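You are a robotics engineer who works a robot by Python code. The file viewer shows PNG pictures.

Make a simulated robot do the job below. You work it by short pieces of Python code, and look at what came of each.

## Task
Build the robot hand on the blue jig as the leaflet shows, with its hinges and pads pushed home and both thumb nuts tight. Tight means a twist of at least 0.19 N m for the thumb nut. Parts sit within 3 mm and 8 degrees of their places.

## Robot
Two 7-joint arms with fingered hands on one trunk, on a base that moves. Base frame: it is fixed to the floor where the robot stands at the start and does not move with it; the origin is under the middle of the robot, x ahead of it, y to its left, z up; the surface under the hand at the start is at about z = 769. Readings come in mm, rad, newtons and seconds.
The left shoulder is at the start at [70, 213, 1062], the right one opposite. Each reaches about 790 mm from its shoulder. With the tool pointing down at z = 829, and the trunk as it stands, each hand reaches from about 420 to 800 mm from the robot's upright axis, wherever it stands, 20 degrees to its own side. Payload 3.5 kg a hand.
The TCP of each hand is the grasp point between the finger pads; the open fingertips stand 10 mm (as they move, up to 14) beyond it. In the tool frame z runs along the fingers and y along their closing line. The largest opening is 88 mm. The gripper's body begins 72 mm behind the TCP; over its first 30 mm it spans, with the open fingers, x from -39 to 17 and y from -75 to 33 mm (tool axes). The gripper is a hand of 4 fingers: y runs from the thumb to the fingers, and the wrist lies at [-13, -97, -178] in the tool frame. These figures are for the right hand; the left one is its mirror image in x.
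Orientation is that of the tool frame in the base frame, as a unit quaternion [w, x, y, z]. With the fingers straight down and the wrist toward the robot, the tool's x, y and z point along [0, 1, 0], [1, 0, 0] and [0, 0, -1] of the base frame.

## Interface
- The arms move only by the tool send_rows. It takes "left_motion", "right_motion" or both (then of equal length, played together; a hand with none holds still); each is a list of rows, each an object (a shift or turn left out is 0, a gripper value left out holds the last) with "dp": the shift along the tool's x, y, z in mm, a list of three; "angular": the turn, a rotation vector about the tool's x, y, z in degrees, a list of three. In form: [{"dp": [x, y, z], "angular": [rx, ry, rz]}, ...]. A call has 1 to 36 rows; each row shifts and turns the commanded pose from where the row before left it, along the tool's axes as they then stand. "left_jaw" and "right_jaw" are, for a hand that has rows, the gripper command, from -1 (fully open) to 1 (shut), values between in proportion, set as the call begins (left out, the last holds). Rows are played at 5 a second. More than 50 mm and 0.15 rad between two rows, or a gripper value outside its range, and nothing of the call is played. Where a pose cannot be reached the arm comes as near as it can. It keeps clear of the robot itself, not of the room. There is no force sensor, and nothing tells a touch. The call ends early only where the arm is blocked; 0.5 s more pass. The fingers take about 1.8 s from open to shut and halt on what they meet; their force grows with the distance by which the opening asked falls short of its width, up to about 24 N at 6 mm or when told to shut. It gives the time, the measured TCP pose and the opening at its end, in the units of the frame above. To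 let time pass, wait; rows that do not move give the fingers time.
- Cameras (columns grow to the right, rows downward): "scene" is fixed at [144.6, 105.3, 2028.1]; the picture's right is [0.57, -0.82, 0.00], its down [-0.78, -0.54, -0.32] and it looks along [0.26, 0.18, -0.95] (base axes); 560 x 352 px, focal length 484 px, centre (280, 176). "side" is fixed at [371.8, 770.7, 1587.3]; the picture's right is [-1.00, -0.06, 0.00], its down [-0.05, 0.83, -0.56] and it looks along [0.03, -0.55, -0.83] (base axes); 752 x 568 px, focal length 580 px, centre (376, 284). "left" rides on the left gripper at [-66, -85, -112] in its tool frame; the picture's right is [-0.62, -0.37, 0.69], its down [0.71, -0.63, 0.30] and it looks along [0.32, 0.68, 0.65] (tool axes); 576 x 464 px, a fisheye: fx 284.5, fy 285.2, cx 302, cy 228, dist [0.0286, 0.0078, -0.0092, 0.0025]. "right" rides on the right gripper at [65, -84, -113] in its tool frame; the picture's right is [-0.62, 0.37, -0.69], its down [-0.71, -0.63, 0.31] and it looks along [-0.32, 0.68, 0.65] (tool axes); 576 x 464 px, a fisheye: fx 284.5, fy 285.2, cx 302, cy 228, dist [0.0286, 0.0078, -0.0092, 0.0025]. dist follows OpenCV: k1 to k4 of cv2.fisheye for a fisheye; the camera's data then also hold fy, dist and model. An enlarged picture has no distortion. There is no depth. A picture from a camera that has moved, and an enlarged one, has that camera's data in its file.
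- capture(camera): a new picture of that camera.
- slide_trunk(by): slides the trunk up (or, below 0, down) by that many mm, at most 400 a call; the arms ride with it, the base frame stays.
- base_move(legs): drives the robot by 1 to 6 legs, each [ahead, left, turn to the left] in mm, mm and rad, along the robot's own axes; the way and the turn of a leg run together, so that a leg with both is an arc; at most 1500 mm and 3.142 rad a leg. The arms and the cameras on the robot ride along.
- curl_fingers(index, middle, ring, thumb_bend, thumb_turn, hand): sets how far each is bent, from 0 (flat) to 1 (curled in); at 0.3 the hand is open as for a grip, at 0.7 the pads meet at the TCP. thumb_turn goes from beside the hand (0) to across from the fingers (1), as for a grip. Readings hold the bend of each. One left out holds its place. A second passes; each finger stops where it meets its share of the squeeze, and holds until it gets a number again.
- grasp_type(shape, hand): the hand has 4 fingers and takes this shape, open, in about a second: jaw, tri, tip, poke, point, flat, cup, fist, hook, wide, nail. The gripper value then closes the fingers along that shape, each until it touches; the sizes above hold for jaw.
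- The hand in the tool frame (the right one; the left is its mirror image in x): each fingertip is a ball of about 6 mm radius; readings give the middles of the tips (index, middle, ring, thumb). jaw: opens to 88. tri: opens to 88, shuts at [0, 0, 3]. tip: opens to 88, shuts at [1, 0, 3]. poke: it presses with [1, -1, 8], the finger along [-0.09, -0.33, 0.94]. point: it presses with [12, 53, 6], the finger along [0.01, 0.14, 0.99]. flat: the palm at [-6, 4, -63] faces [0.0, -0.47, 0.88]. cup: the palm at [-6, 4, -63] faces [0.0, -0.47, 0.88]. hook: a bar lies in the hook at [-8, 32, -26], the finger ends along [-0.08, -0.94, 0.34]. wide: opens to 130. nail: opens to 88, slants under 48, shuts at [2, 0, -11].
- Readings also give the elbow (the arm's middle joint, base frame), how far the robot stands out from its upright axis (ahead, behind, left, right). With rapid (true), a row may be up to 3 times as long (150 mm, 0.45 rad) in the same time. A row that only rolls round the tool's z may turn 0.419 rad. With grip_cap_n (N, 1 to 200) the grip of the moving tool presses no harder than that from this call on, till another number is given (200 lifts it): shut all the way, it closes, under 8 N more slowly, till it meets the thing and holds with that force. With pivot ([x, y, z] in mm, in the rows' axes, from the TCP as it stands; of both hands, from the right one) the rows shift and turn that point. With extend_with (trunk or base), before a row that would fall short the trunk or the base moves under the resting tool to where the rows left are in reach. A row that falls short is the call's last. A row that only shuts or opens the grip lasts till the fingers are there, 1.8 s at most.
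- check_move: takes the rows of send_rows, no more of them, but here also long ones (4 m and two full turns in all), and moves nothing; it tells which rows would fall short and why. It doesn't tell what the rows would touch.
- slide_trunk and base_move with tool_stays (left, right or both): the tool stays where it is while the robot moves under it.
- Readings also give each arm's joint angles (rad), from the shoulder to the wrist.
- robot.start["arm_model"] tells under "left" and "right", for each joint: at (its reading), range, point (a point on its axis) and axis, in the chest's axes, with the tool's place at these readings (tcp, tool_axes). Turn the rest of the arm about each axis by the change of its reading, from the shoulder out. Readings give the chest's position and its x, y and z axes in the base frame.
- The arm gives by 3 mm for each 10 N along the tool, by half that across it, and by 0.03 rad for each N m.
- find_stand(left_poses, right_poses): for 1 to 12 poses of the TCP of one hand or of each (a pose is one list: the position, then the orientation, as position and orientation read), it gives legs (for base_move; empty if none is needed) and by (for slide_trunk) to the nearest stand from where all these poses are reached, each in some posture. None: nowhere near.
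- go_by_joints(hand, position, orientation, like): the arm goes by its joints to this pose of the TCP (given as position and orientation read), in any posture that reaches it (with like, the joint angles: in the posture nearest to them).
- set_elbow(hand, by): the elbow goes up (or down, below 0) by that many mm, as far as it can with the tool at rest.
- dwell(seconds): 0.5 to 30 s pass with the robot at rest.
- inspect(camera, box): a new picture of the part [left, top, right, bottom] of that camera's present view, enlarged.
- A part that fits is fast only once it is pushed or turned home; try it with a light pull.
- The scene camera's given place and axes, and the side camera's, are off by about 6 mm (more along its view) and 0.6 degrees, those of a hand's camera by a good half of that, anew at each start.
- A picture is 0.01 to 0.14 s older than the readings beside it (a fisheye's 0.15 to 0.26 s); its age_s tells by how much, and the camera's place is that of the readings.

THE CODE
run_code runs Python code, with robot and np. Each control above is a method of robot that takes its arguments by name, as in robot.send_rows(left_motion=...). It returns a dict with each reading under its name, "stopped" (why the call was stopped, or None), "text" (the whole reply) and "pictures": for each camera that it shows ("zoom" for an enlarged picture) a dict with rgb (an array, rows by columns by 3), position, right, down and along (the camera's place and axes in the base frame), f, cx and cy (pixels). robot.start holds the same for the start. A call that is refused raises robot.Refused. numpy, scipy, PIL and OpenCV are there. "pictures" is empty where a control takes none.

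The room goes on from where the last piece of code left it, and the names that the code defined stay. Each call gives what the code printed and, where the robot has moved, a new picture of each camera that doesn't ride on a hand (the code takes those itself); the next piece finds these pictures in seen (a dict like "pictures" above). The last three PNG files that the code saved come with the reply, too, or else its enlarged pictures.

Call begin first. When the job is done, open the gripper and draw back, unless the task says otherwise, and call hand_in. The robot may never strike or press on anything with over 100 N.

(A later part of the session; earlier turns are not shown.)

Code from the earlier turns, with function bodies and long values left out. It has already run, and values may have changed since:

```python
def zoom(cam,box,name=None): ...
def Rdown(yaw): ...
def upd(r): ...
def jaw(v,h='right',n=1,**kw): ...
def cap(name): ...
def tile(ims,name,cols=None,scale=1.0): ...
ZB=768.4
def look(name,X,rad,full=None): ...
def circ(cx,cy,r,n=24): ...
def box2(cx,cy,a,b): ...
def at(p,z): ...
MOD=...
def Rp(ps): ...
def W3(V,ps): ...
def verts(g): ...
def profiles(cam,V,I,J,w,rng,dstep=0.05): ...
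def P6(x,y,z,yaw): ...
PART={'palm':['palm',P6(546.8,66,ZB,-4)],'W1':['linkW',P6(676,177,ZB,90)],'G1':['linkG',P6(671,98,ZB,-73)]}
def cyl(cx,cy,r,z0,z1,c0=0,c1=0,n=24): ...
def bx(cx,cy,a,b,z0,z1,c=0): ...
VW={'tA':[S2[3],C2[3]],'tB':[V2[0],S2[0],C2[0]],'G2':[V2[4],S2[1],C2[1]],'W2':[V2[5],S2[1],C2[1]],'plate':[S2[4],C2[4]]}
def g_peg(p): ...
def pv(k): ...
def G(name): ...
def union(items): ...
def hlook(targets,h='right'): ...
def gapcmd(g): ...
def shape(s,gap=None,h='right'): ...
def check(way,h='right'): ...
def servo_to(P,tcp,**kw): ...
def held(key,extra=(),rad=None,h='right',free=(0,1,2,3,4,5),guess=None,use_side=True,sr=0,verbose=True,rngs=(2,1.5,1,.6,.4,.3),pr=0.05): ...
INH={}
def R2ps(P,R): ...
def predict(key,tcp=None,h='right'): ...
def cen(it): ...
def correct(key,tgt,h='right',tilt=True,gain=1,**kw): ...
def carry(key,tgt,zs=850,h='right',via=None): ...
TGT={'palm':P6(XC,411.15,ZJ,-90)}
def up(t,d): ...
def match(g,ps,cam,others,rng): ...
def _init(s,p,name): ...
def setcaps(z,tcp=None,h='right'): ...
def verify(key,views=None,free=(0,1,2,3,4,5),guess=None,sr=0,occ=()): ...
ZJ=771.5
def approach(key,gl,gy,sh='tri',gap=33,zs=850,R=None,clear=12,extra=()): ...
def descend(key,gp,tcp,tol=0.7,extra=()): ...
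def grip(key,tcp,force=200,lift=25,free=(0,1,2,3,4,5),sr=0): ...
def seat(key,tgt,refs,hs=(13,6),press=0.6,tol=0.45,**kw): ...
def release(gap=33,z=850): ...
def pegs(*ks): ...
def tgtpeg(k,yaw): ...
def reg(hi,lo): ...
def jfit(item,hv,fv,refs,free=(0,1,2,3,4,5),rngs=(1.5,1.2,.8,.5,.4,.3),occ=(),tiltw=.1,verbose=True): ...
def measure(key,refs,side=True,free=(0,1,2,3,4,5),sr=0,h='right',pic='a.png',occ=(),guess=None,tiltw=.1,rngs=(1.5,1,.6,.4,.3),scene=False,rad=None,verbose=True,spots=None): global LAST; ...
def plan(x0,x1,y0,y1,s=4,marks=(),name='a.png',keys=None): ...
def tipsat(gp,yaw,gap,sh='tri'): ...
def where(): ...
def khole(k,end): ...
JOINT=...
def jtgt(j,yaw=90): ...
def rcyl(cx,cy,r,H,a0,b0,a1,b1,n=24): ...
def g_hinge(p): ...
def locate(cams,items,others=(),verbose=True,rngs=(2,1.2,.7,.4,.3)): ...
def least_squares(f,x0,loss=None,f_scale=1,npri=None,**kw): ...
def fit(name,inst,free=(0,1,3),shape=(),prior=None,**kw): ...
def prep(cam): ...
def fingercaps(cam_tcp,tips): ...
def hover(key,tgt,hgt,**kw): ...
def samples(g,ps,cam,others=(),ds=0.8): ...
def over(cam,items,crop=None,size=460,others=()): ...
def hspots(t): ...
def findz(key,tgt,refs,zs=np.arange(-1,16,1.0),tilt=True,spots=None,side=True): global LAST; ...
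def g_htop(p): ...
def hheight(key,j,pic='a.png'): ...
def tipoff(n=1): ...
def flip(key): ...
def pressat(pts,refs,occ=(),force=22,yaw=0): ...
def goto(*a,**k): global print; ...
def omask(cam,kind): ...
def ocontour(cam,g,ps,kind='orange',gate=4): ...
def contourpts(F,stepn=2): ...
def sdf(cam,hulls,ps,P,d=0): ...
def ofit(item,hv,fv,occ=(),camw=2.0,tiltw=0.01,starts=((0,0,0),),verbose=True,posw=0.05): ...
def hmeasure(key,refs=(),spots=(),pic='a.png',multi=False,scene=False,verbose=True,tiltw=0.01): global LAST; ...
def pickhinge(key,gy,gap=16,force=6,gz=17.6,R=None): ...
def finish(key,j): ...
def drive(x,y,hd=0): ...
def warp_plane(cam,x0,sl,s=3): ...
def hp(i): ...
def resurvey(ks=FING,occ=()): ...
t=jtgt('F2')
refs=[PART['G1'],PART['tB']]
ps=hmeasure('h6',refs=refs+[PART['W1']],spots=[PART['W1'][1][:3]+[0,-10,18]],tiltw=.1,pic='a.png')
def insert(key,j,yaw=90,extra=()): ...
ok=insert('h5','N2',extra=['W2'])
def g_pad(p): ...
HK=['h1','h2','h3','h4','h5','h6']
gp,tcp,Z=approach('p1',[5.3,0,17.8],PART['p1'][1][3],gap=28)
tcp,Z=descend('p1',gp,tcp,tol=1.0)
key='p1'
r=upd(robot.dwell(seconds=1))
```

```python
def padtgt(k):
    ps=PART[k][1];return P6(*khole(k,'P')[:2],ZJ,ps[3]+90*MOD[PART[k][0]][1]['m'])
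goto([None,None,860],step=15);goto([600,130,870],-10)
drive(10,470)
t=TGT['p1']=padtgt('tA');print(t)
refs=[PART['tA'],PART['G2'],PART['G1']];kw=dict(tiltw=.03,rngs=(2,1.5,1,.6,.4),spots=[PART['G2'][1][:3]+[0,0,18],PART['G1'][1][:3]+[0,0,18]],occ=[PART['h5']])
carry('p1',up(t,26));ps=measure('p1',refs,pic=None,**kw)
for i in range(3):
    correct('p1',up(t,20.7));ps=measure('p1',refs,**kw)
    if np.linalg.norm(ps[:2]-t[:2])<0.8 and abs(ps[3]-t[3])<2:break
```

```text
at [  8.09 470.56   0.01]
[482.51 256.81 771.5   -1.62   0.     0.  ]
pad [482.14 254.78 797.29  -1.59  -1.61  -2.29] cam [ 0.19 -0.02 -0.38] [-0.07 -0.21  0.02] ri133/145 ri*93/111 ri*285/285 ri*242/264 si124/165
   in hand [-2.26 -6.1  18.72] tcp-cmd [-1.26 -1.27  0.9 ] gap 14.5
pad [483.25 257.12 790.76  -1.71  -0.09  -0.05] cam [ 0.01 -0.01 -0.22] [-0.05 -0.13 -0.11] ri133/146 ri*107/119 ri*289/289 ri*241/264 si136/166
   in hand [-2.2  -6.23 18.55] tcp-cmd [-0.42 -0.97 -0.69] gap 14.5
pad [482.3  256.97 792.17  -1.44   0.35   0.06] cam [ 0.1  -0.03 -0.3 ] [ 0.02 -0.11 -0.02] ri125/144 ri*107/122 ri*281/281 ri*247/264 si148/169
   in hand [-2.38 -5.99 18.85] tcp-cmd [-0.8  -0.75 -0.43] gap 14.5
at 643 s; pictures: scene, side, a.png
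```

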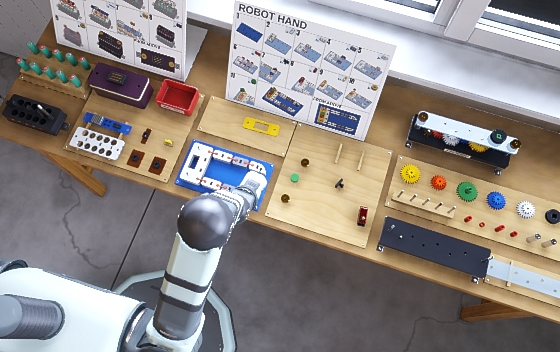

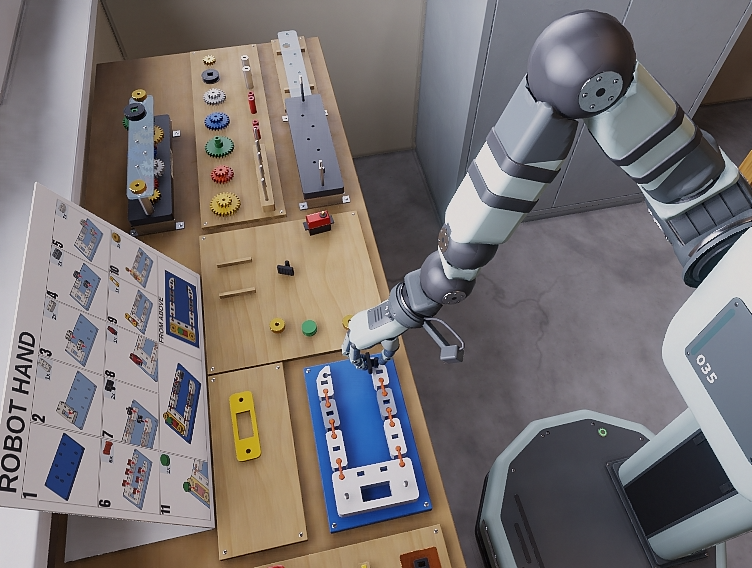

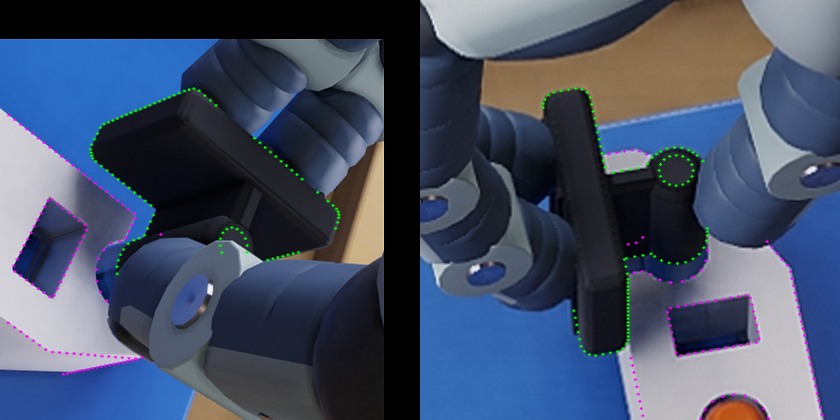

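```python
d=t[:2]-ps[:2];goto(dP=[d[0]*.7+0.15,d[1]*.7,t[2]+11.5-ps[2]],step=2,settle=3);ps=measure('p1',refs,**kw);print(ps-t)
ok=ps[2]-t[2]<14 and np.abs(ps[4:]).max()<4
def pheight(key,k):
    t=padtgt(k);X=t[:3]+Rp(t)@[5,0,16];c=cap('right');Z=[setcaps(look('right',X,30,c))];s=setcaps(look('side',X,30),c.tcp)
    fit(PART[k][0],[[PART[k][1],[s]]],rngs=(1,.6,.4),others=[(G('pad'),t)],prior=[.3,.3,0,.2,0,0],verbose=False)
    t=padtgt(k);refs=[PART[k]];locate(Z,refs,[('pad',t)],verbose=False)
    oth=[(G(n),p) for n,p in refs];g=G('pad');best=[];zs=np.arange(-1,14,.5)
    for dz in zs:
        a=up(t,dz);sc_=0
        for cam in (Z[0],s):
            I,J,w=samples(g,a,cam,oth);p,n,sc,s_,Gr=profiles(cam,W3(verts(g),a),I,J,w,0.4);sc_+=np.minimum(Gr.max(1),6).sum()/len(I)
        best.append(sc_)
    ps=up(t,zs[int(np.argmax(best))])
    q=fit('pad',[[ps,Z+[s]]],free=(0,1,2,3,4,5),rngs=(.8,.5,.4),prior=[0,0,0,0,.03,.03],others=oth,verbose=False)
    PART[key][1][:]=ps;print(key,'pose',ps,'over home %.2f'%(ps[2]-ZJ),q)
    return [over(v,[PART[key]]+[(a,b,(255,0,255)) for a,b in refs],crop=(X,26),size=400) for v in Z+[s]]
def pfinish(key,k,pyaw=0):
    t=padtgt(k);release(gap=28,z=835);view=[t[0]-25,t[1]-62,838];goto(view,0,settle=3);a=pheight(key,k)
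    if PART[key][1][2]-ZJ>8: tile(a,'b.png');raise RuntimeError('still high')
    ps=PART[key][1];top=W3(np.array([[4.5,0,20.]]),ps)[0];top[2]=ZJ+20
    pressat([top],[PART[k],PART['G2' if k=='tA' else 'G1']],[PART[key]],force=22,yaw=pyaw)
    goto(view,0,step=15,settle=3);b=pheight(key,k);tile(b,'b.png')
if ok: pfinish('p1','tA')
```

```text
pad [483.4  257.18 783.43  -1.79   0.45   0.27] cam [ 0.   -0.02 -0.17] [ 0.14 -0.03 -0.01] ri82/92 ri*116/128 ri*280/280 ri*245/264 si115/143
   in hand [-2.43 -5.92 18.91] tcp-cmd [-0.01 -0.4   0.06] gap 14.5
[ 0.9   0.37 11.93 -0.17  0.45  0.27]
p1 pose [482.65 256.75 771.42  -1.42   0.31  -1.18] over home -0.08 [('right', 87, 69), ('side', 204, 166)]
   press: tip centre [ 0.88 -0.77  7.2 ] force about 24 N
p1 pose [482.47 256.75 771.46  -1.69   0.12  -1.51] over home -0.04 [('right', 87, 69), ('side', 204, 154)]
at 661 s; pictures: scene, side, a.png, b.png
```

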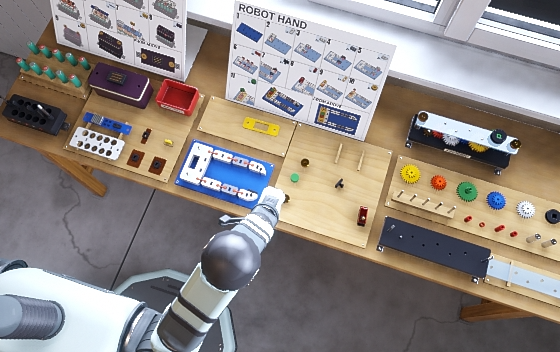

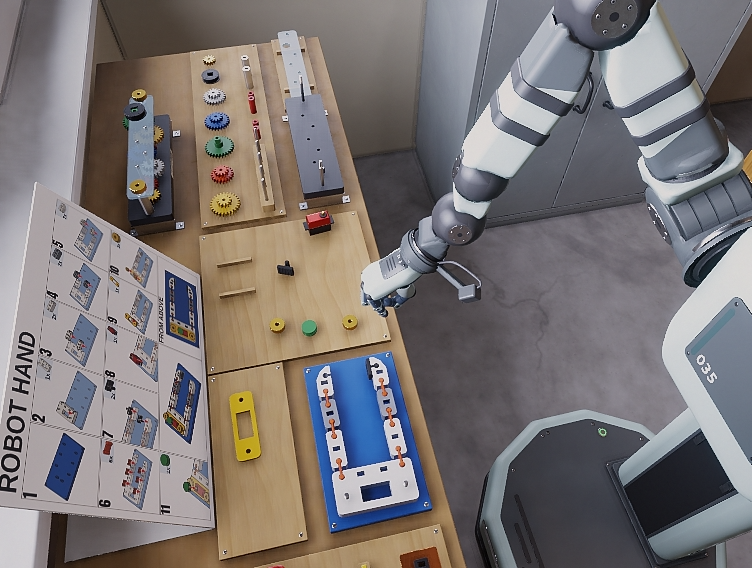

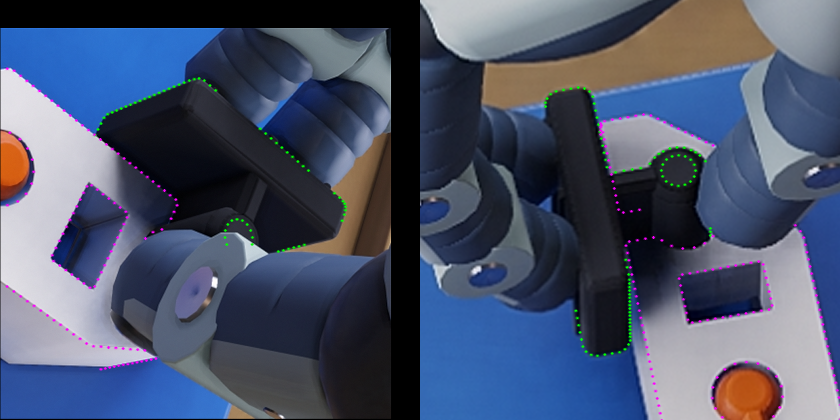

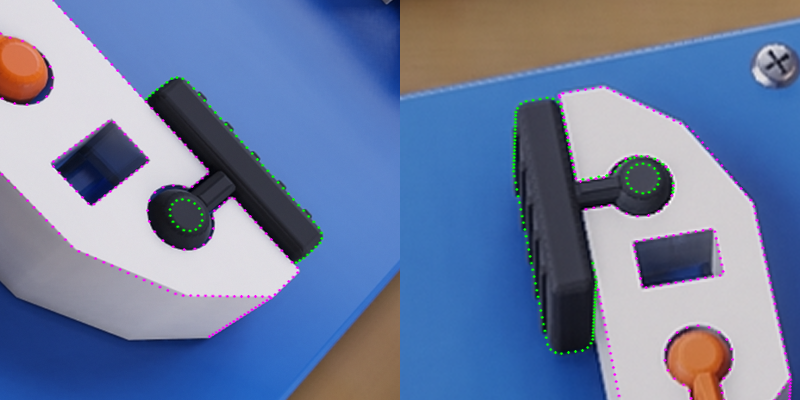

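```python
goto([500,200,870],30);drive(90,310)
resurvey(['tB','G1'],occ=HK);
gp,tcp,Z=approach('p2',[5.3,0,17.8],PART['p2'][1][3],gap=28)
tcp,Z=descend('p2',gp,tcp,tol=1.0)
key='p2';INH[key]=(tcp[1].T@(PART[key][1][:3]-tcp[0]),tcp[1].T@Rp(PART[key][1]))
jaw(1,grip_cap_n=6);r=upd(robot.dwell(seconds=1));print(r['right_fingertips'])
goto(dP=[0,0,22],step=6,settle=3)
measure('p2',[],tiltw=.03,rngs=(2.5,2,1.5,1,.6,.4),pic='b.png')
goto([None,None,860],step=15);goto([560,70,870],130)
drive(100,490)
t=TGT['p2']=padtgt('tB');t[3]%=360;print(t)
refs=[PART['tB'],PART['G1'],PART['tA'],PART['G2']];kw=dict(tiltw=.03,rngs=(2,1.5,1,.6,.4),spots=[PART['tA'][1][:3]+[0,0,18],PART['G1'][1][:3]+[0,0,18],PART['tB'][1][:3]+[0,-15,18]],occ=[PART['h6'],PART['p1']])
def wrap(a): return (a+180)%360-180
carry('p2',up(t,26));ps=measure('p2',refs,pic=None,**kw)
for i in range(3):
    correct('p2',up(t,20.7));ps=measure('p2',refs,**kw)
    if np.linalg.norm(ps[:2]-t[:2])<0.8 and abs(wrap(ps[3]-t[3]))<2:break
```

```text
at [ 92.2  312.49   0.02]
tB [564.05 267.68 771.5  -91.43] [('side', 312, 301)]
G1 [564.05 316.87 771.5  -88.15] [('side', 119, 115), ('side', 308, 301)]
every row is in reach
locate [ 0.33 -0.24 -0.23] [(172, 159)] TCP [592.58  36.72 806.27] yaw 66.52 tcp-cmd [ 0.89 -0.72 -0.25]
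locate [ 0.55 -0.22 -0.79] [(170, 137)] TCP [591.19  36.49 803.5 ] yaw 66.53 tcp-cmd [ 0.39 -1.67 -0.28]
locate [ 0.85 -0.59 -0.58] [(170, 126)] TCP [592.61  37.13 786.27] yaw 66.58 tcp-cmd [ 1.31 -1.97 -0.21]
[[6.6, 11.4, 3.8], [-7.8, 11.6, 2.6], [-21.4, -6.3, -53.5], [-0.4, -14.7, 1.7]]
pad [588.28  32.01 791.7   66.79  -2.5   -0.31] cam [ 1.83 -0.18  0.  ] [ 0.03 -0.02  0.11] ri160/177 si96/104
   in hand [ 1.75 -7.65 16.29] tcp-cmd [ 1.55 -0.6  -0.54] gap 12.9
at [ 99.9  487.85   0.02]
[560.78 256.74 771.5  178.57   0.     0.  ]
pad [559.65 255.07 795.18 177.19   0.48  -0.61] cam [-0.25  0.22 -0.44] [0.02 0.05 0.03] ri159/177 ri*88/103 si29/38
   in hand [ 2.41 -7.34 17.02] tcp-cmd [-0.8  -0.86 -1.64] gap 12.7
pad [561.21 256.61 792.12 178.11  -1.05   2.21] cam [-0.77  0.48 -1.15] [0.06 0.09 0.03] ri164/197 ri*69/87 si26/51
   in hand [ 2.47 -7.28 16.76] tcp-cmd [-0.25 -1.01 -1.95] gap 13.1
at 687 s; pictures: scene, side, b.png, a.png
```

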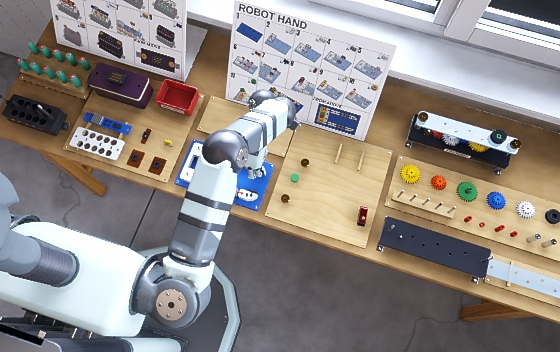

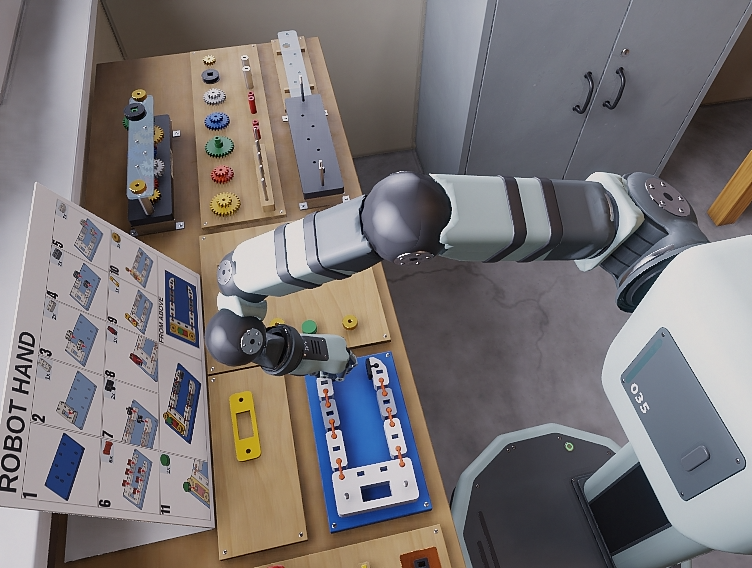

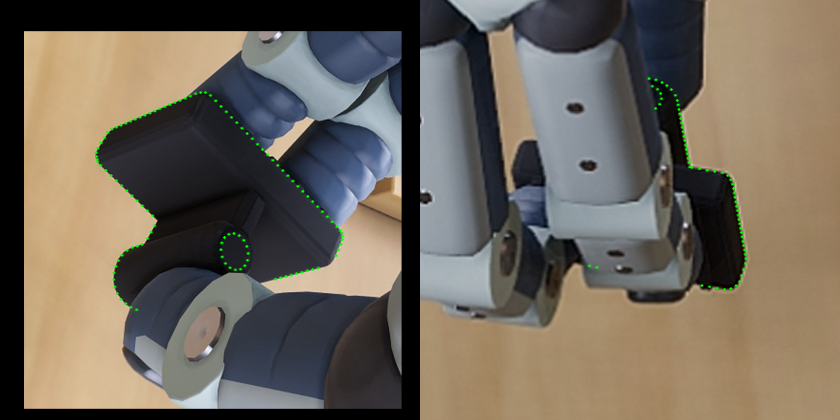

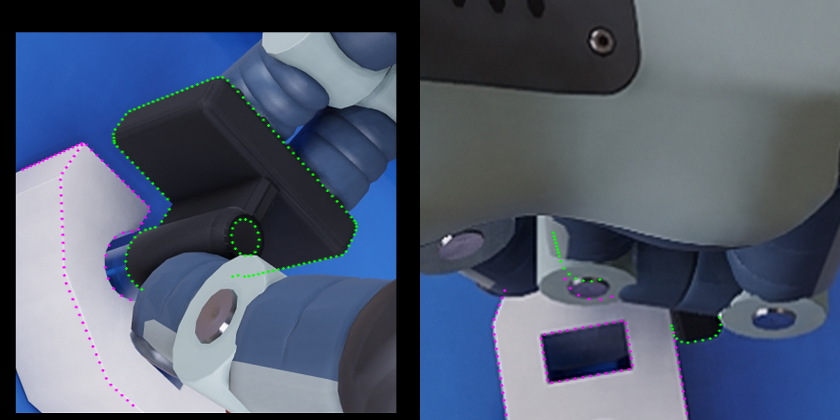

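```python
upd(robot.dwell(seconds=1));ps=measure('p2',refs,pic=None,**kw)
correct('p2',up(t,20.7));ps=measure('p2',refs,pic='b.png',**kw)
if np.linalg.norm(ps[:2]-t[:2])<1.2 and np.abs(ps[4:]).max()<3:
    d=t[:2]-ps[:2];goto(dP=[d[0]*.7-0.15,d[1]*.7,t[2]+12-ps[2]],step=2,settle=3);ps=measure('p2',refs,**kw);print(ps-t)
```

```text
pad [561.19 256.71 792.32 178.06  -1.1    2.17] cam [-0.69  0.49 -1.08] [ 0.02  0.12 -0.01] ri165/197 ri*72/90 si27/52
   in hand [ 2.42 -7.17 16.94] tcp-cmd [-0.14 -0.94 -1.57] gap 13.1
pad [560.2  257.17 792.75 180.53  -0.47  -0.95] cam [-0.15  0.12 -0.26] [-0.01  0.1   0.  ] ri158/178 ri*91/105 si25/41
   in hand [ 2.04 -7.34 16.29] tcp-cmd [-0.97 -0.8  -1.7 ] gap 13.9
pad [ 560.45  256.92  782.89 -181.76    0.93   -0.15] cam [-0.31  0.25 -0.5 ] [-0.05  0.17 -0.09] ri98/127 ri*65/82 si24/35
   in hand [ 1.3  -5.96 17.57] tcp-cmd [ 0.48 -1.42 -1.01] gap 15.6
[  -0.32    0.18   11.39 -360.33    0.93   -0.15]
at 690 s; pictures: scene, side, b.png, a.png
```

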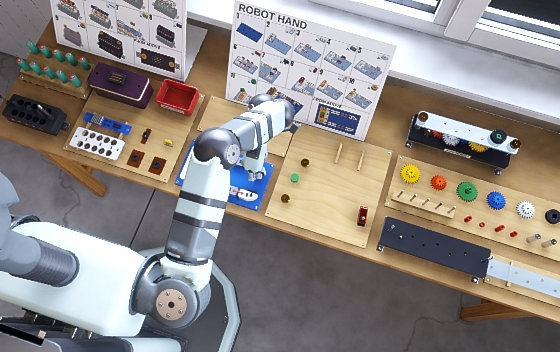

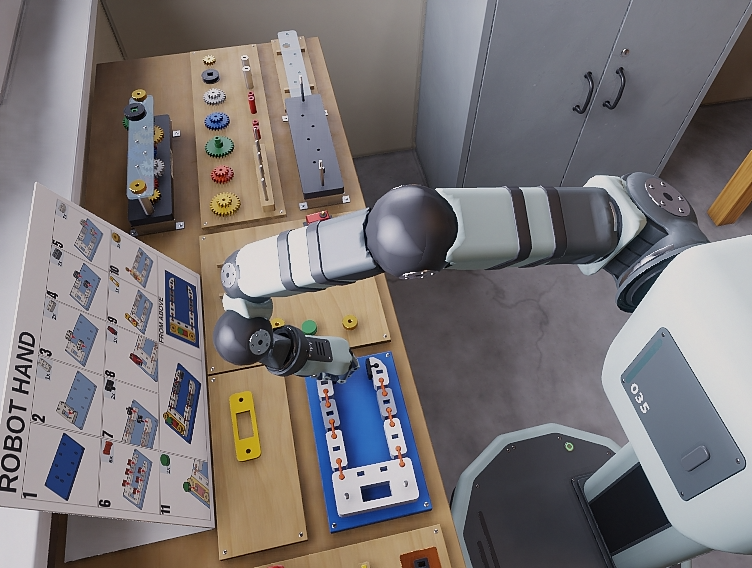

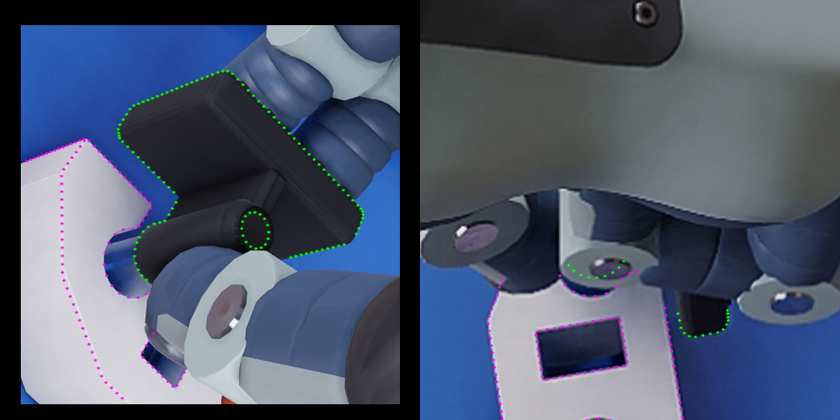

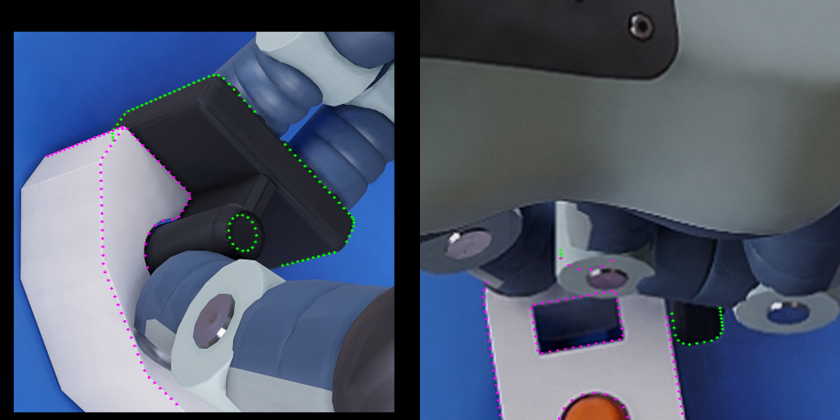

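```python
release(gap=28,z=840);goto([550,240,845],90)
pfinish('p2','tB')
z1=zoom('scene',[275,62,315,102],'a.png')
```

```text
p2 pose [ 560.88  256.71  770.71 -180.38    0.3     0.8 ] over home -0.79 [('right', 212, 179), ('side', 200, 112)]
   press: tip centre [ 0.75 -0.79  7.04] force about 26 N
p2 pose [ 561.28  257.15  770.69 -179.57   -0.2     1.  ] over home -0.81 [('right', 209, 96), ('side', 189, 124)]
at 714 s; pictures: scene, side, b.png, a.png
```

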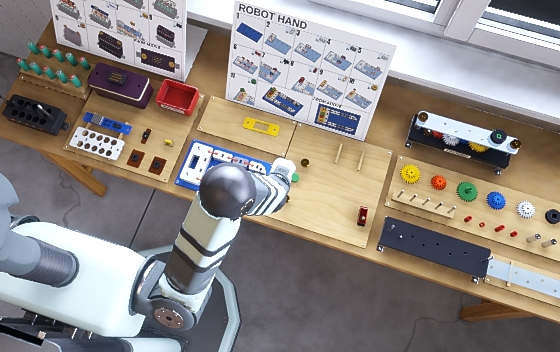

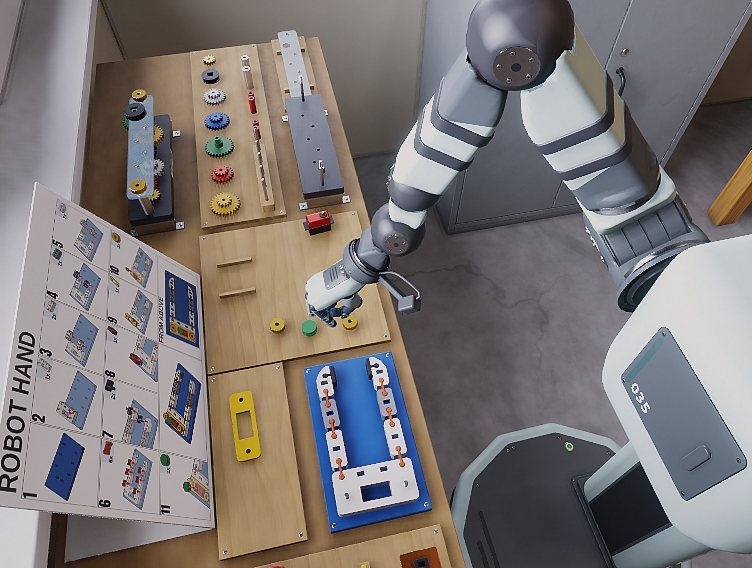

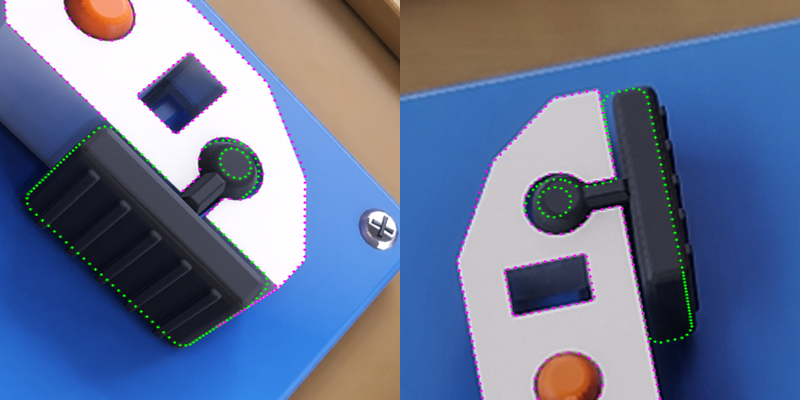

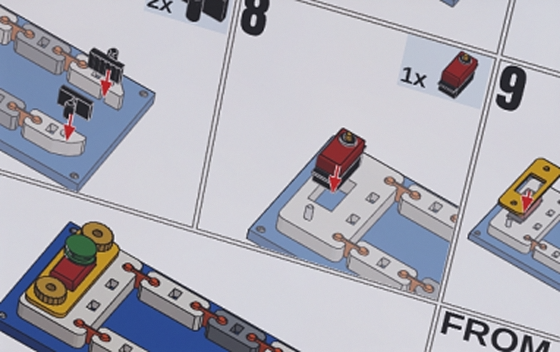

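```python
MOD['servo'][1]['c']=0.05
goto([520,150,880],-30);drive(50,270)
resurvey(['palm'],occ=HK);
gp,tcp,Z=approach('servo',[0,0,30.7],PART['servo'][1][3]-270,gap=32,zs=870)
tcp,Z=descend('servo',gp,tcp,tol=1.1)
key='servo';INH[key]=(tcp[1].T@(PART[key][1][:3]-tcp[0]),tcp[1].T@Rp(PART[key][1]))
jaw(1,grip_cap_n=8);r=upd(robot.dwell(seconds=1));print(r['right_fingertips'])
goto(dP=[0,0,25],step=6,settle=3)
measure('servo',[],side=False,tiltw=.03,rngs=(2.5,2,1.5,1,.6,.4),pic='b.png')
goto([None,None,880],step=15);goto([520,20,880],0);goto([520,40,880],70)
drive(50,580)
pp=PART['palm'][1];t=TGT['servo']=P6(*W3(np.array([[MOD['palm'][1]['wx'],0,0]]),pp)[0][:2],ZJ-0.1,pp[3]+90);print(t)
refs=[PART['palm'],PART['W2']];kw=dict(tiltw=.05,rngs=(2,1.5,1,.6,.4),spots=[np.array([490,420,789.]),PART['W2'][1][:3]+[0,0,18]],occ=[PART['h2']])
carry('servo',up(t,26),zs=880);ps=measure('servo',refs,pic=None,**kw)
for i in range(2):
    correct('servo',up(t,20.5));ps=measure('servo',refs,**kw)
```

```text
at [ 48.21 270.14   0.02]
palm [521.84 411.15 771.5  -90.73] [('side', 692, 685), ('side', 771, 758)]
every row is in reach
locate [ 0.35 -0.27  1.45] [(295, 264)] TCP [523.32 -43.61 829.78] yaw -83.43 tcp-cmd [ 0.63 -1.34  0.38]
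locate [ 0.    0.08 -0.02] [(285, 257)] TCP [523.11 -41.8  825.77] yaw -83.33 tcp-cmd [ 1.05 -0.87 -0.25]
locate [ 0.38 -0.26  0.06] [(234, 211)] TCP [522.59 -43.22 798.48] yaw -83.35 tcp-cmd [ 0.94 -1.82 -0.87]
locate [ 0.68 -0.89 -0.26] [(236, 211)] TCP [522.5  -42.8  799.28] yaw -83.36 tcp-cmd [ 0.75 -2.35 -0.7 ]
[[6.8, 13.1, 3.5], [-7.7, 13.0, 2.7], [-21.6, -6.0, -54.2], [-0.6, -15.3, 1.4]]
servo [ 520.66  -42.97  791.64 -175.01   -0.34    1.76] cam [-0.  0.  0.] [ 0. -0. -0.] ri175/227
   in hand [-1.36  1.3  32.08] tcp-cmd [-0.06 -0.9  -1.25] gap 16.4
at [ 50.38 580.86   0.02]
[522.18 438.18 771.4   -0.73   0.     0.  ]
servo [521.49 436.89 797.88  -1.3    1.7    0.16] cam [-0.   -0.06 -0.02] [ 0.2  -0.09 -0.  ] ri178/231 ri*220/254 ri*285/297 ri*311/313 si36/59
   in hand [-0.13 -0.2  29.53] tcp-cmd [ 0.25  0.22 -2.1 ] gap 16.2
servo [520.63 438.02 792.13   0.36  -0.79   2.16] cam [-0.04 -0.01 -0.05] [ 0.16 -0.    0.09] ri190/237 ri*221/259 ri*277/292 ri*311/315 si30/66
   in hand [ 0.46  0.24 30.47] tcp-cmd [-0.61 -0.2  -0.94] gap 16.0
servo [523.6  438.26 791.88   0.34   0.07  -1.72] cam [ 0.01 -0.02 -0.05] [0.18 0.03 0.05] ri185/236 ri*223/261 ri*282/296 ri*311/315 si20/30
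   in hand [-0.79 -0.08 30.05] tcp-cmd [-0.47  0.2  -1.4 ] gap 15.9
at 747 s; pictures: scene, side, b.png, a.png
```

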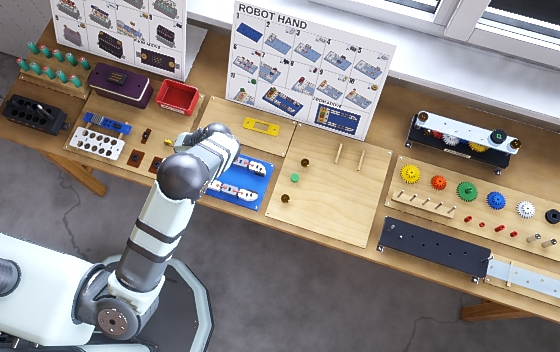

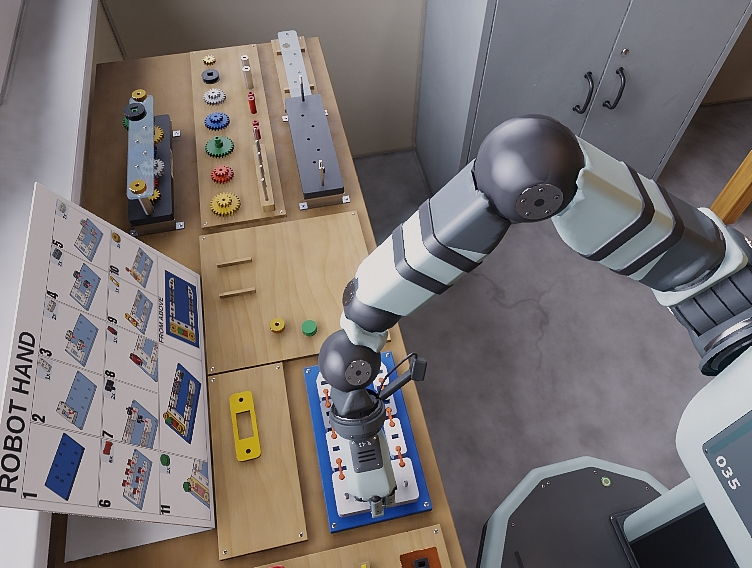

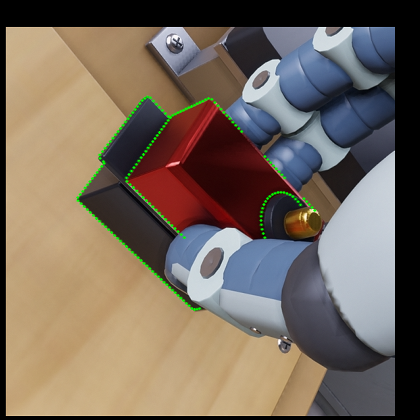

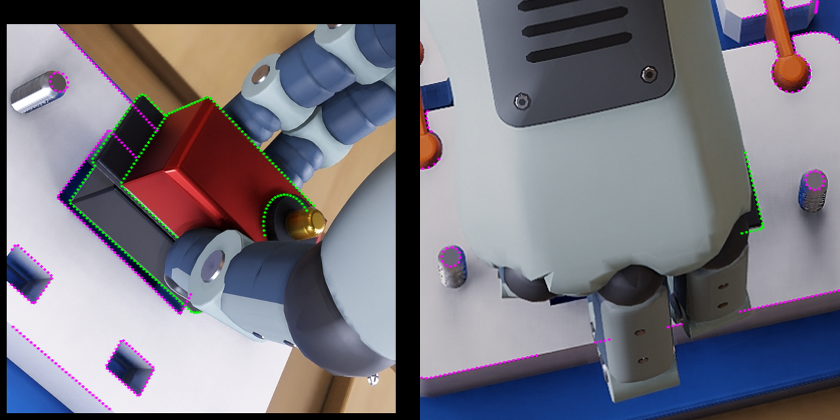

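```python
def g_servo(p):
    L,W,c=p['L'],p['W'],p['c'];cr=box2(0,0,L,W)
    loops=[at(circ(p['sx'],0,p['br']),p['bh']),at(box2(0,0,L,W),p['f1']),at(box2(0,0,p['FL'],p['FW']),p['f1']),at(box2(0,0,p['FL'],p['FW']),p['f0']),at(box2(0,0,L-2*c,W-2*c),p['H']),at(circ(p['sx'],0,p['st'],12),p['sh'])]
    red=np.vstack([bx(0,0,L,W,p['f1'],p['H']-c),at(box2(0,0,L-2*c,W-2*c),p['H'])])
    return {'hulls':[bx(0,0,p['Lb'],p['Wb'],0,p['f0']),bx(0,0,p['FL'],p['FW'],p['f0'],p['f1']),red,cyl(p['sx'],0,p['sr'],p['H'],p['sh'],0,p['sr']-p['st'],12)],'loops':loops,
            'solids':[(box2(0,0,L-.2,W-.2),[],p['f1']+.3,p['H']-c),(box2(0,0,L-.2,W-.2),[],0,p['f1']),(box2(0,0,p['FL']-.2,p['FW']-.2),[],p['f0'],p['f1']-.05),(circ(p['sx'],0,p['sr']),[],p['H'],p['sh']-1)]}
MOD['servo']=[g_servo,dict(L=40,W=20,Lb=40,Wb=20,FL=53.9,FW=18.4,f0=18.1,f1=20.4,H=35.2,c=1.0,sx=10.03,sr=2.8,st=1.7,sh=43,br=7,bh=36.1)]
p0=P6(522.69,-42.27,ZB,186.83);vs=VW['servo'][:2]+Z
fit('servo',[[p0,vs]],shape=list(MOD['servo'][1]),rngs=(1,.8,.6,.4,.3))
ps=measure('servo',refs,pic=None,**kw);ps=measure('servo',refs,pic=None,side=False,**kw)
tile([over(v,[('servo',p0)],size=450) for v in vs[1:]]+[over(LAST[0][0],[PART['servo'],('palm',pp,(255,0,255))],crop=cen(PART['servo']),size=600)],'a.png')
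```

```text
servo [[522.78, -42.23, 768.4, 186.89, 0.0, 0.0]] [('right', 595, 438), ('side', 701, 511), ('right', 421, 288)]
{'L': 39.82, 'W': 19.83, 'Lb': 40.07, 'Wb': 19.85, 'FL': 54.11, 'FW': 18.65, 'f0': 19.69, 'f1': 20.35, 'H': 35.53, 'c': 0.7, 'sx': 10.1, 'sr': 2.51, 'st': 1.89, 'sh': 44.4, 'br': 6.98, 'bh': 36.17}
servo [522.81 438.75 790.45   1.45  -1.29   0.73] cam [ 0.01 -0.03 -0.05] [0.18 0.04 0.04] ri281/393 ri*228/241 ri*285/295 ri*311/315 si50/82
   in hand [ 0.02  0.45 31.45] tcp-cmd [-0.46  0.2  -1.41] gap 15.9
servo [521.74 439.02 789.41   3.89  -2.45   3.14] cam [ 0.02 -0.02 -0.06] [0.19 0.05 0.05] ri228/383 ri*226/241 ri*282/295 ri*311/315
   in hand [ 1.1   0.73 32.48] tcp-cmd [-0.45  0.2  -1.4 ] gap 15.9
at 747 s; pictures: a.png
```

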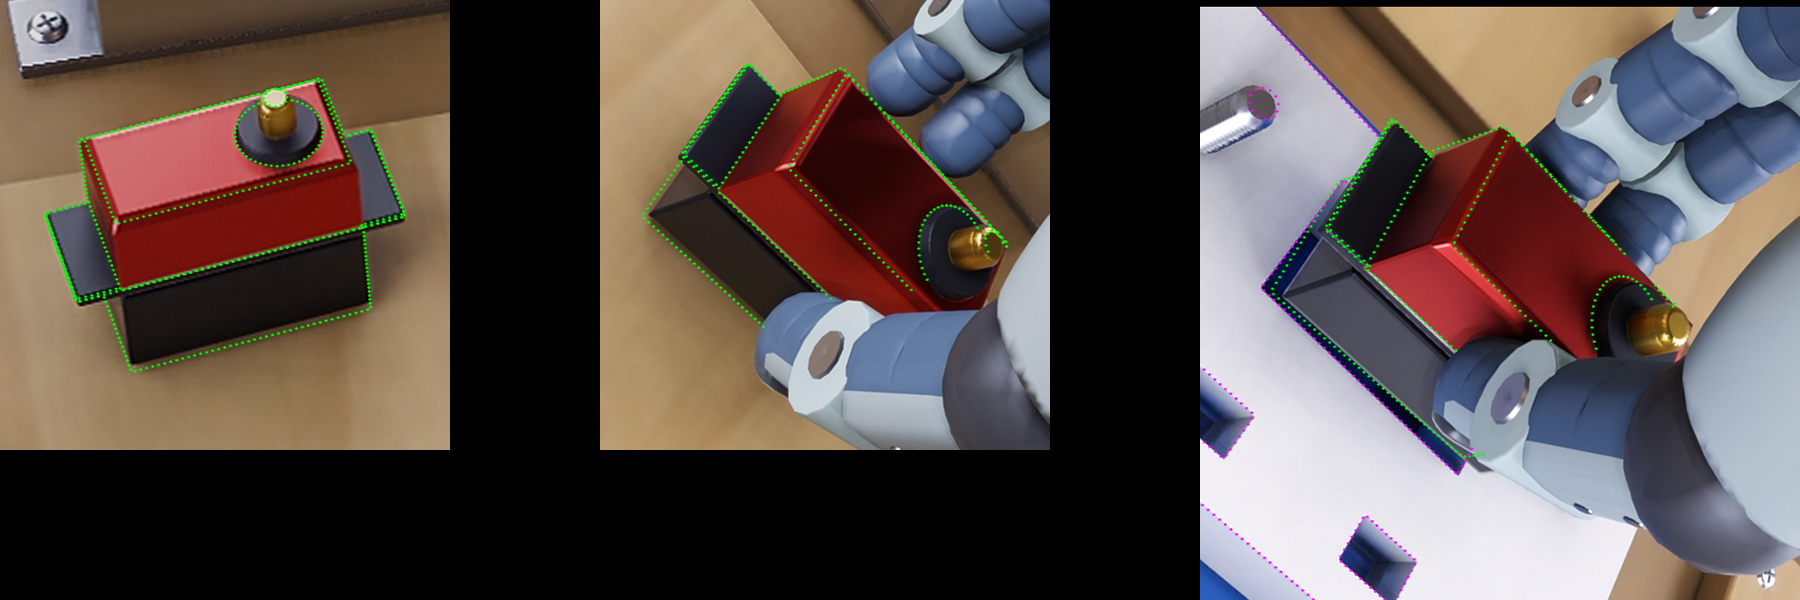

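```python
X=W3(np.array([[-18,0,8.]]),PART['servo'][1])[0]
z=hlook([(X,16)])[0]
tile([z.rgb,over(VW['servo'][1],[],crop=(p0[:3]+[0,0,15],30),size=576)],'a.png')
```

```text
at 747 s; pictures: a.png
```

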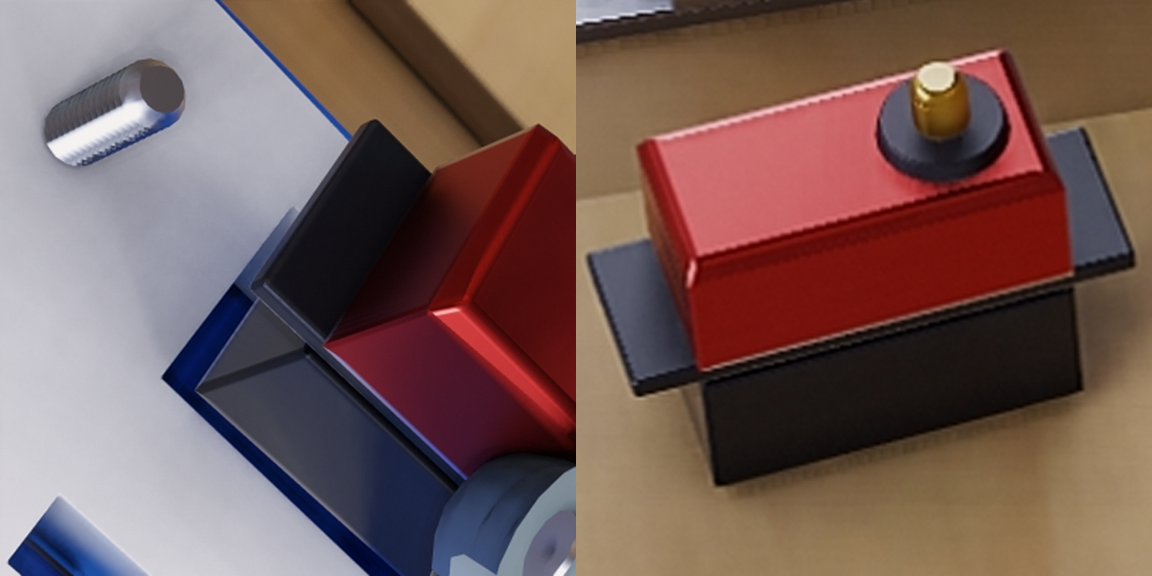

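```python
def g_servo(p):
    L,W,c=p['L'],p['W'],p['c']
    loops=[at(box2(0,0,L,W),p['r0']),at(circ(p['sx'],0,p['st'],12),p['sh']),at(circ(p['sx'],0,p['br']),p['bh'])]
    red=np.vstack([bx(0,0,L,W,p['f1'],p['H']-c),at(box2(0,0,L-2*c,W-2*c),p['H'])])
    return {'hulls':[bx(0,0,L,W,p['zb'],p['f0']),bx(0,0,p['FL'],p['FW'],p['f0'],p['f1']),red,cyl(p['sx'],0,p['sr'],p['H'],p['sh'],0,p['sr']-p['st'],12)],'loops':loops,
            'solids':[(box2(0,0,L-.2,W-.2),[],p['r0']+.3,p['H']-c),(box2(0,0,L-.2,W-.2),[],0,p['f1']),(box2(0,0,p['FL']-.2,p['FW']-.2),[],p['f0'],p['f1']-.05),(circ(p['sx'],0,p['sr']),[],p['H'],p['sh']-1)]}
MOD['servo']=[g_servo,dict(L=40,W=20,zb=2,FL=54,FW=18.2,f0=18.1,f1=20.4,r0=20.6,H=35.9,c=1.2,sx=10.03,sr=2.9,st=1.9,sh=44.4,br=7,bh=36.1)]
p0=P6(522.69,-42.27,ZB,186.83)
fit('servo',[[p0,vs]],shape=['L','W','zb','FL','FW','f0','f1','r0','H','sx','sr','st','sh','br','bh'],rngs=(1,.8,.6,.4,.3))
INH['servo']=(np.array([-0.2,0,30.3]),Rdown(0).T@Rp(np.array([0,0,0,-90,0,0.])))
ps=measure('servo',refs,pic=None,**kw);ps=measure('servo',refs,pic=None,side=False,**kw);print(R2ps(np.zeros(3),Rdown(0)@INH['servo'][1]))
tile([over(v,[('servo',p0)],size=420) for v in vs[1:]]+[over(LAST[0][0],[PART['servo'],('palm',pp,(255,0,255))],crop=cen(PART['servo']),size=560)],'a.png')
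```

```text
servo [[522.69, -42.27, 768.4, 186.84, 0.0, 0.0]] [('right', 332, 292), ('side', 387, 346), ('right', 244, 231)]
{'L': 39.97, 'W': 19.87, 'zb': 1.62, 'FL': 53.91, 'FW': 18.51, 'f0': 18.27, 'f1': 20.34, 'r0': 20.35, 'H': 35.9, 'sx': 10.02, 'sr': 2.58, 'st': 1.9, 'sh': 44.36, 'br': 6.98, 'bh': 36.14}
servo [523.03 437.41 791.36   0.99  -2.4   -0.13] cam [ 0.04 -0.05 -0.05] [0.2  0.07 0.03] ri212/235 ri*218/227 ri*283/294 ri*312/315 si20/30
   in hand [-0.19 -0.9  30.57] tcp-cmd [-0.43  0.18 -1.41] gap 15.9
servo [522.96 437.36 791.47   1.    -2.37  -0.12] cam [ 0.04 -0.04 -0.05] [0.17 0.08 0.03] ri209/233 ri*224/234 ri*285/294 ri*311/315
   in hand [-0.13 -0.95 30.45] tcp-cmd [-0.43  0.19 -1.41] gap 15.9
[  0.     0.     0.   -89.     0.38   1.36]
at 747 s; pictures: a.png
```

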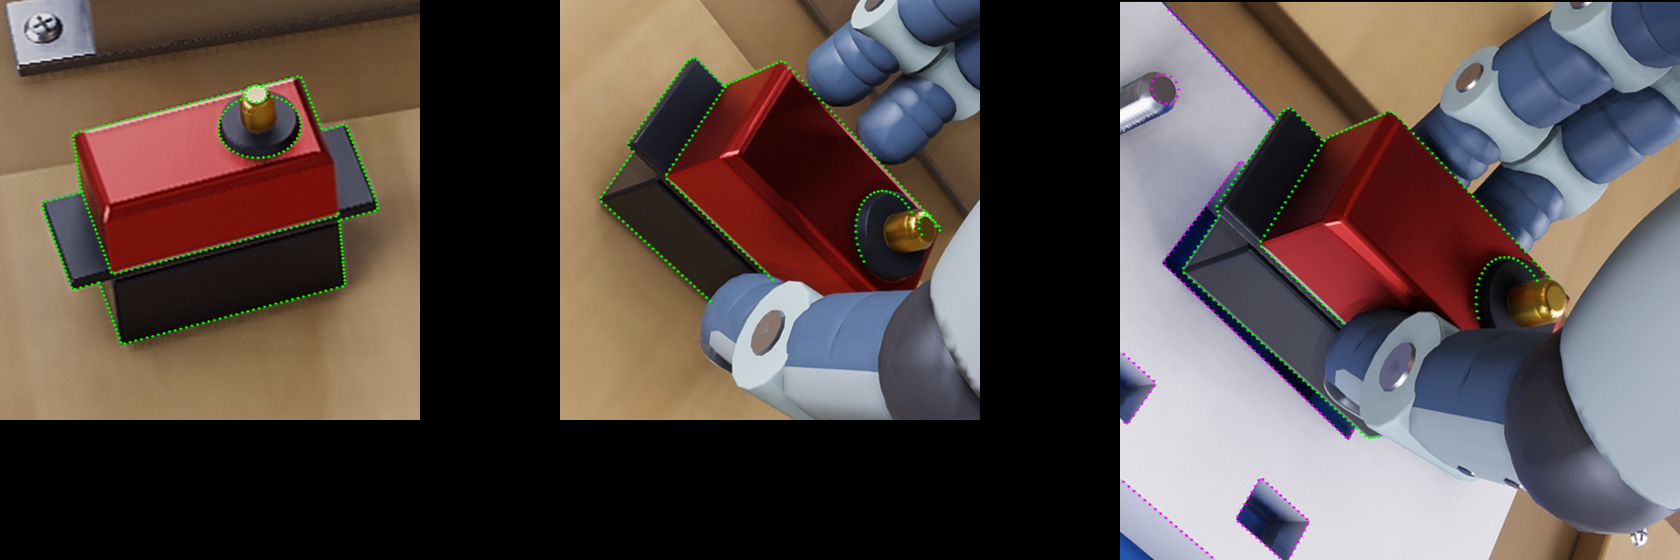

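```python
for i in range(3):
    correct('servo',up(t,20));ps=measure('servo',refs,pic=None,**kw)
    if np.linalg.norm(ps[:2]-t[:2])<0.7 and abs(ps[3]-t[3])<1 and np.abs(ps[4:]).max()<1:break
d=t[:2]-ps[:2];goto(dP=[d[0]*.7,d[1]*.7,t[2]+12-ps[2]],step=2,settle=3);ps=measure('servo',refs,**kw);print(ps-t)
if ps[2]-t[2]<13.5 and np.abs(ps[4:]).max()<2.5:
    d=t[:2]-ps[:2];goto(dP=[d[0]*.5,d[1]*.5,t[2]-0.5-ps[2]],step=2.5,settle=3);ps=measure('servo',refs,**kw);print(ps-t)
```

```text
servo [522.26 435.09 791.79  -1.13  -3.89  -0.72] cam [-0.03  0.   -0.  ] [ 0.09 -0.05  0.04] ri177/243 ri*173/183 ri*269/280 ri*311/313 si28/37
   in hand [-0.28 -3.   29.87] tcp-cmd [-0.43 -0.71 -1.56] gap 16.3
servo [522.15 441.01 790.71  -1.02   4.51  -0.69] cam [ 0.03 -0.   -0.08] [0.15 0.07 0.03] ri209/234 ri*218/229 ri*282/296 ri*306/308 si27/49
   in hand [-0.58 -0.53 30.6 ] tcp-cmd [-0.8  -0.53 -1.73] gap 16.4
servo [522.02 437.47 791.76  -2.42   0.06  -0.23] cam [-0.08  0.06 -0.08] [0.05 0.05 0.13] ri215/237 ri*206/224 ri*277/286 ri*309/313 si40/57
   in hand [-0.3  -0.58 30.48] tcp-cmd [-0.66 -1.12 -1.5 ] gap 16.4
servo [521.8  438.64 783.96  -1.5    1.07   0.03] cam [-0.05  0.01  0.01] [ 0.09 -0.11  0.04] ri143/168 ri*201/220 ri*268/279 ri*311/314 si36/63
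   in hand [-0.18 -0.2  30.35] tcp-cmd [-0.91 -0.82 -1.08] gap 16.4
[-0.38  0.46 12.56 -0.77  1.07  0.03]
servo [522.97 438.16 771.47  -0.8   -0.06  -0.15] cam [-0.32  0.22 -0.22] [0.15 0.12 0.32] ri158/175 ri*185/204 ri*252/275 ri*306/316 si41/50
   in hand [-0.27 -0.7  30.13] tcp-cmd [ 0.09 -0.58 -0.73] gap 15.0
[ 0.79 -0.01  0.07 -0.07 -0.06 -0.15]
at 754 s; pictures: scene, side, a.png
```

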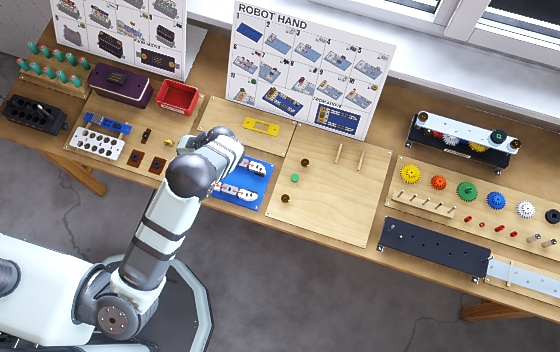

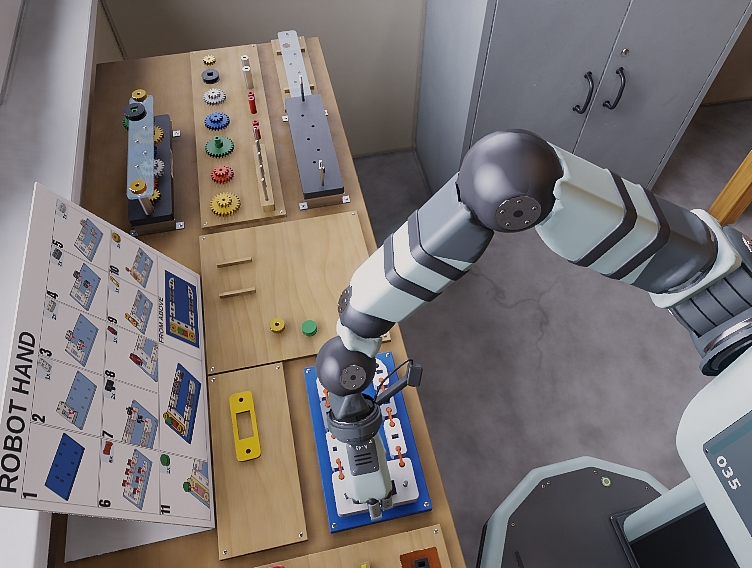

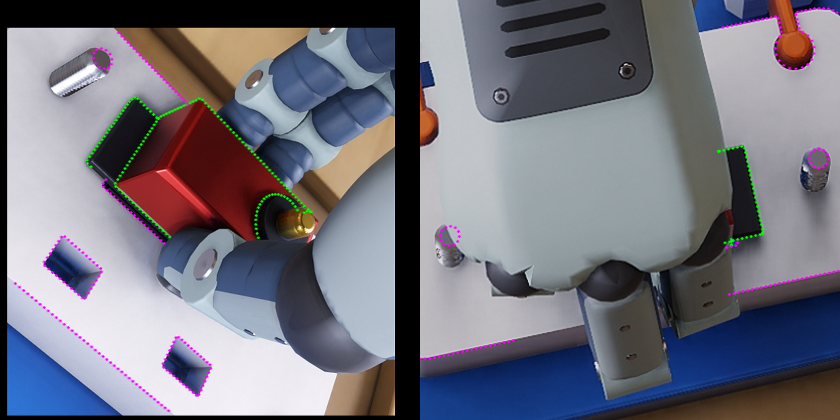

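```python
release(gap=32,z=880)
goto([540,380,880],20);drive(130,560)
resurvey(['palm'],occ=HK+['servo']);
vs=verify('servo',occ=[PART['palm']],free=(0,1,3),guess=up(t,0.1))
gp,tcp,Z=approach('plate',[0,0,8.8],PART['plate'][1][3],gap=46)
fit('plate',[[PART['plate'][1].copy(),Z+VW['plate']]],shape=['H'],rngs=(1,.6,.4))
X,r=cen(PART['plate']);zz=hlook([(X+[-10,40,0],20)])[0]
tile([over(Z[0],[PART['plate']],size=576),zz],'a.png')
```

```text
at [128.28 560.11   0.  ]
palm [522.1  411.11 771.5  -90.88] [('side', 584, 571), ('side', 662, 651)]
servo [[523.0, 437.99, 771.5, -0.83, 0.0, 0.0]] [('side', 302, 279), ('scene', 290, 48)]
every row is in reach
locate [ 0.19 -0.23 -0.52] [(389, 381)] TCP [688.23 300.53 791.03] yaw 2.38 tcp-cmd [-0.03 -0.77  0.05]
locate [-0.06 -0.66 -0.99] [(370, 364)] TCP [688.9  301.91 788.38] yaw 2.30 tcp-cmd [ 0.6  -0.16  0.46]
plate [[688.26, 301.29, 768.4, 2.32, 0.0, 0.0]] [('right', 376, 366), ('side', 554, 548), ('scene', 554, 401)]
{'H': 4.57}
at 767 s; pictures: scene, side, a.png
```

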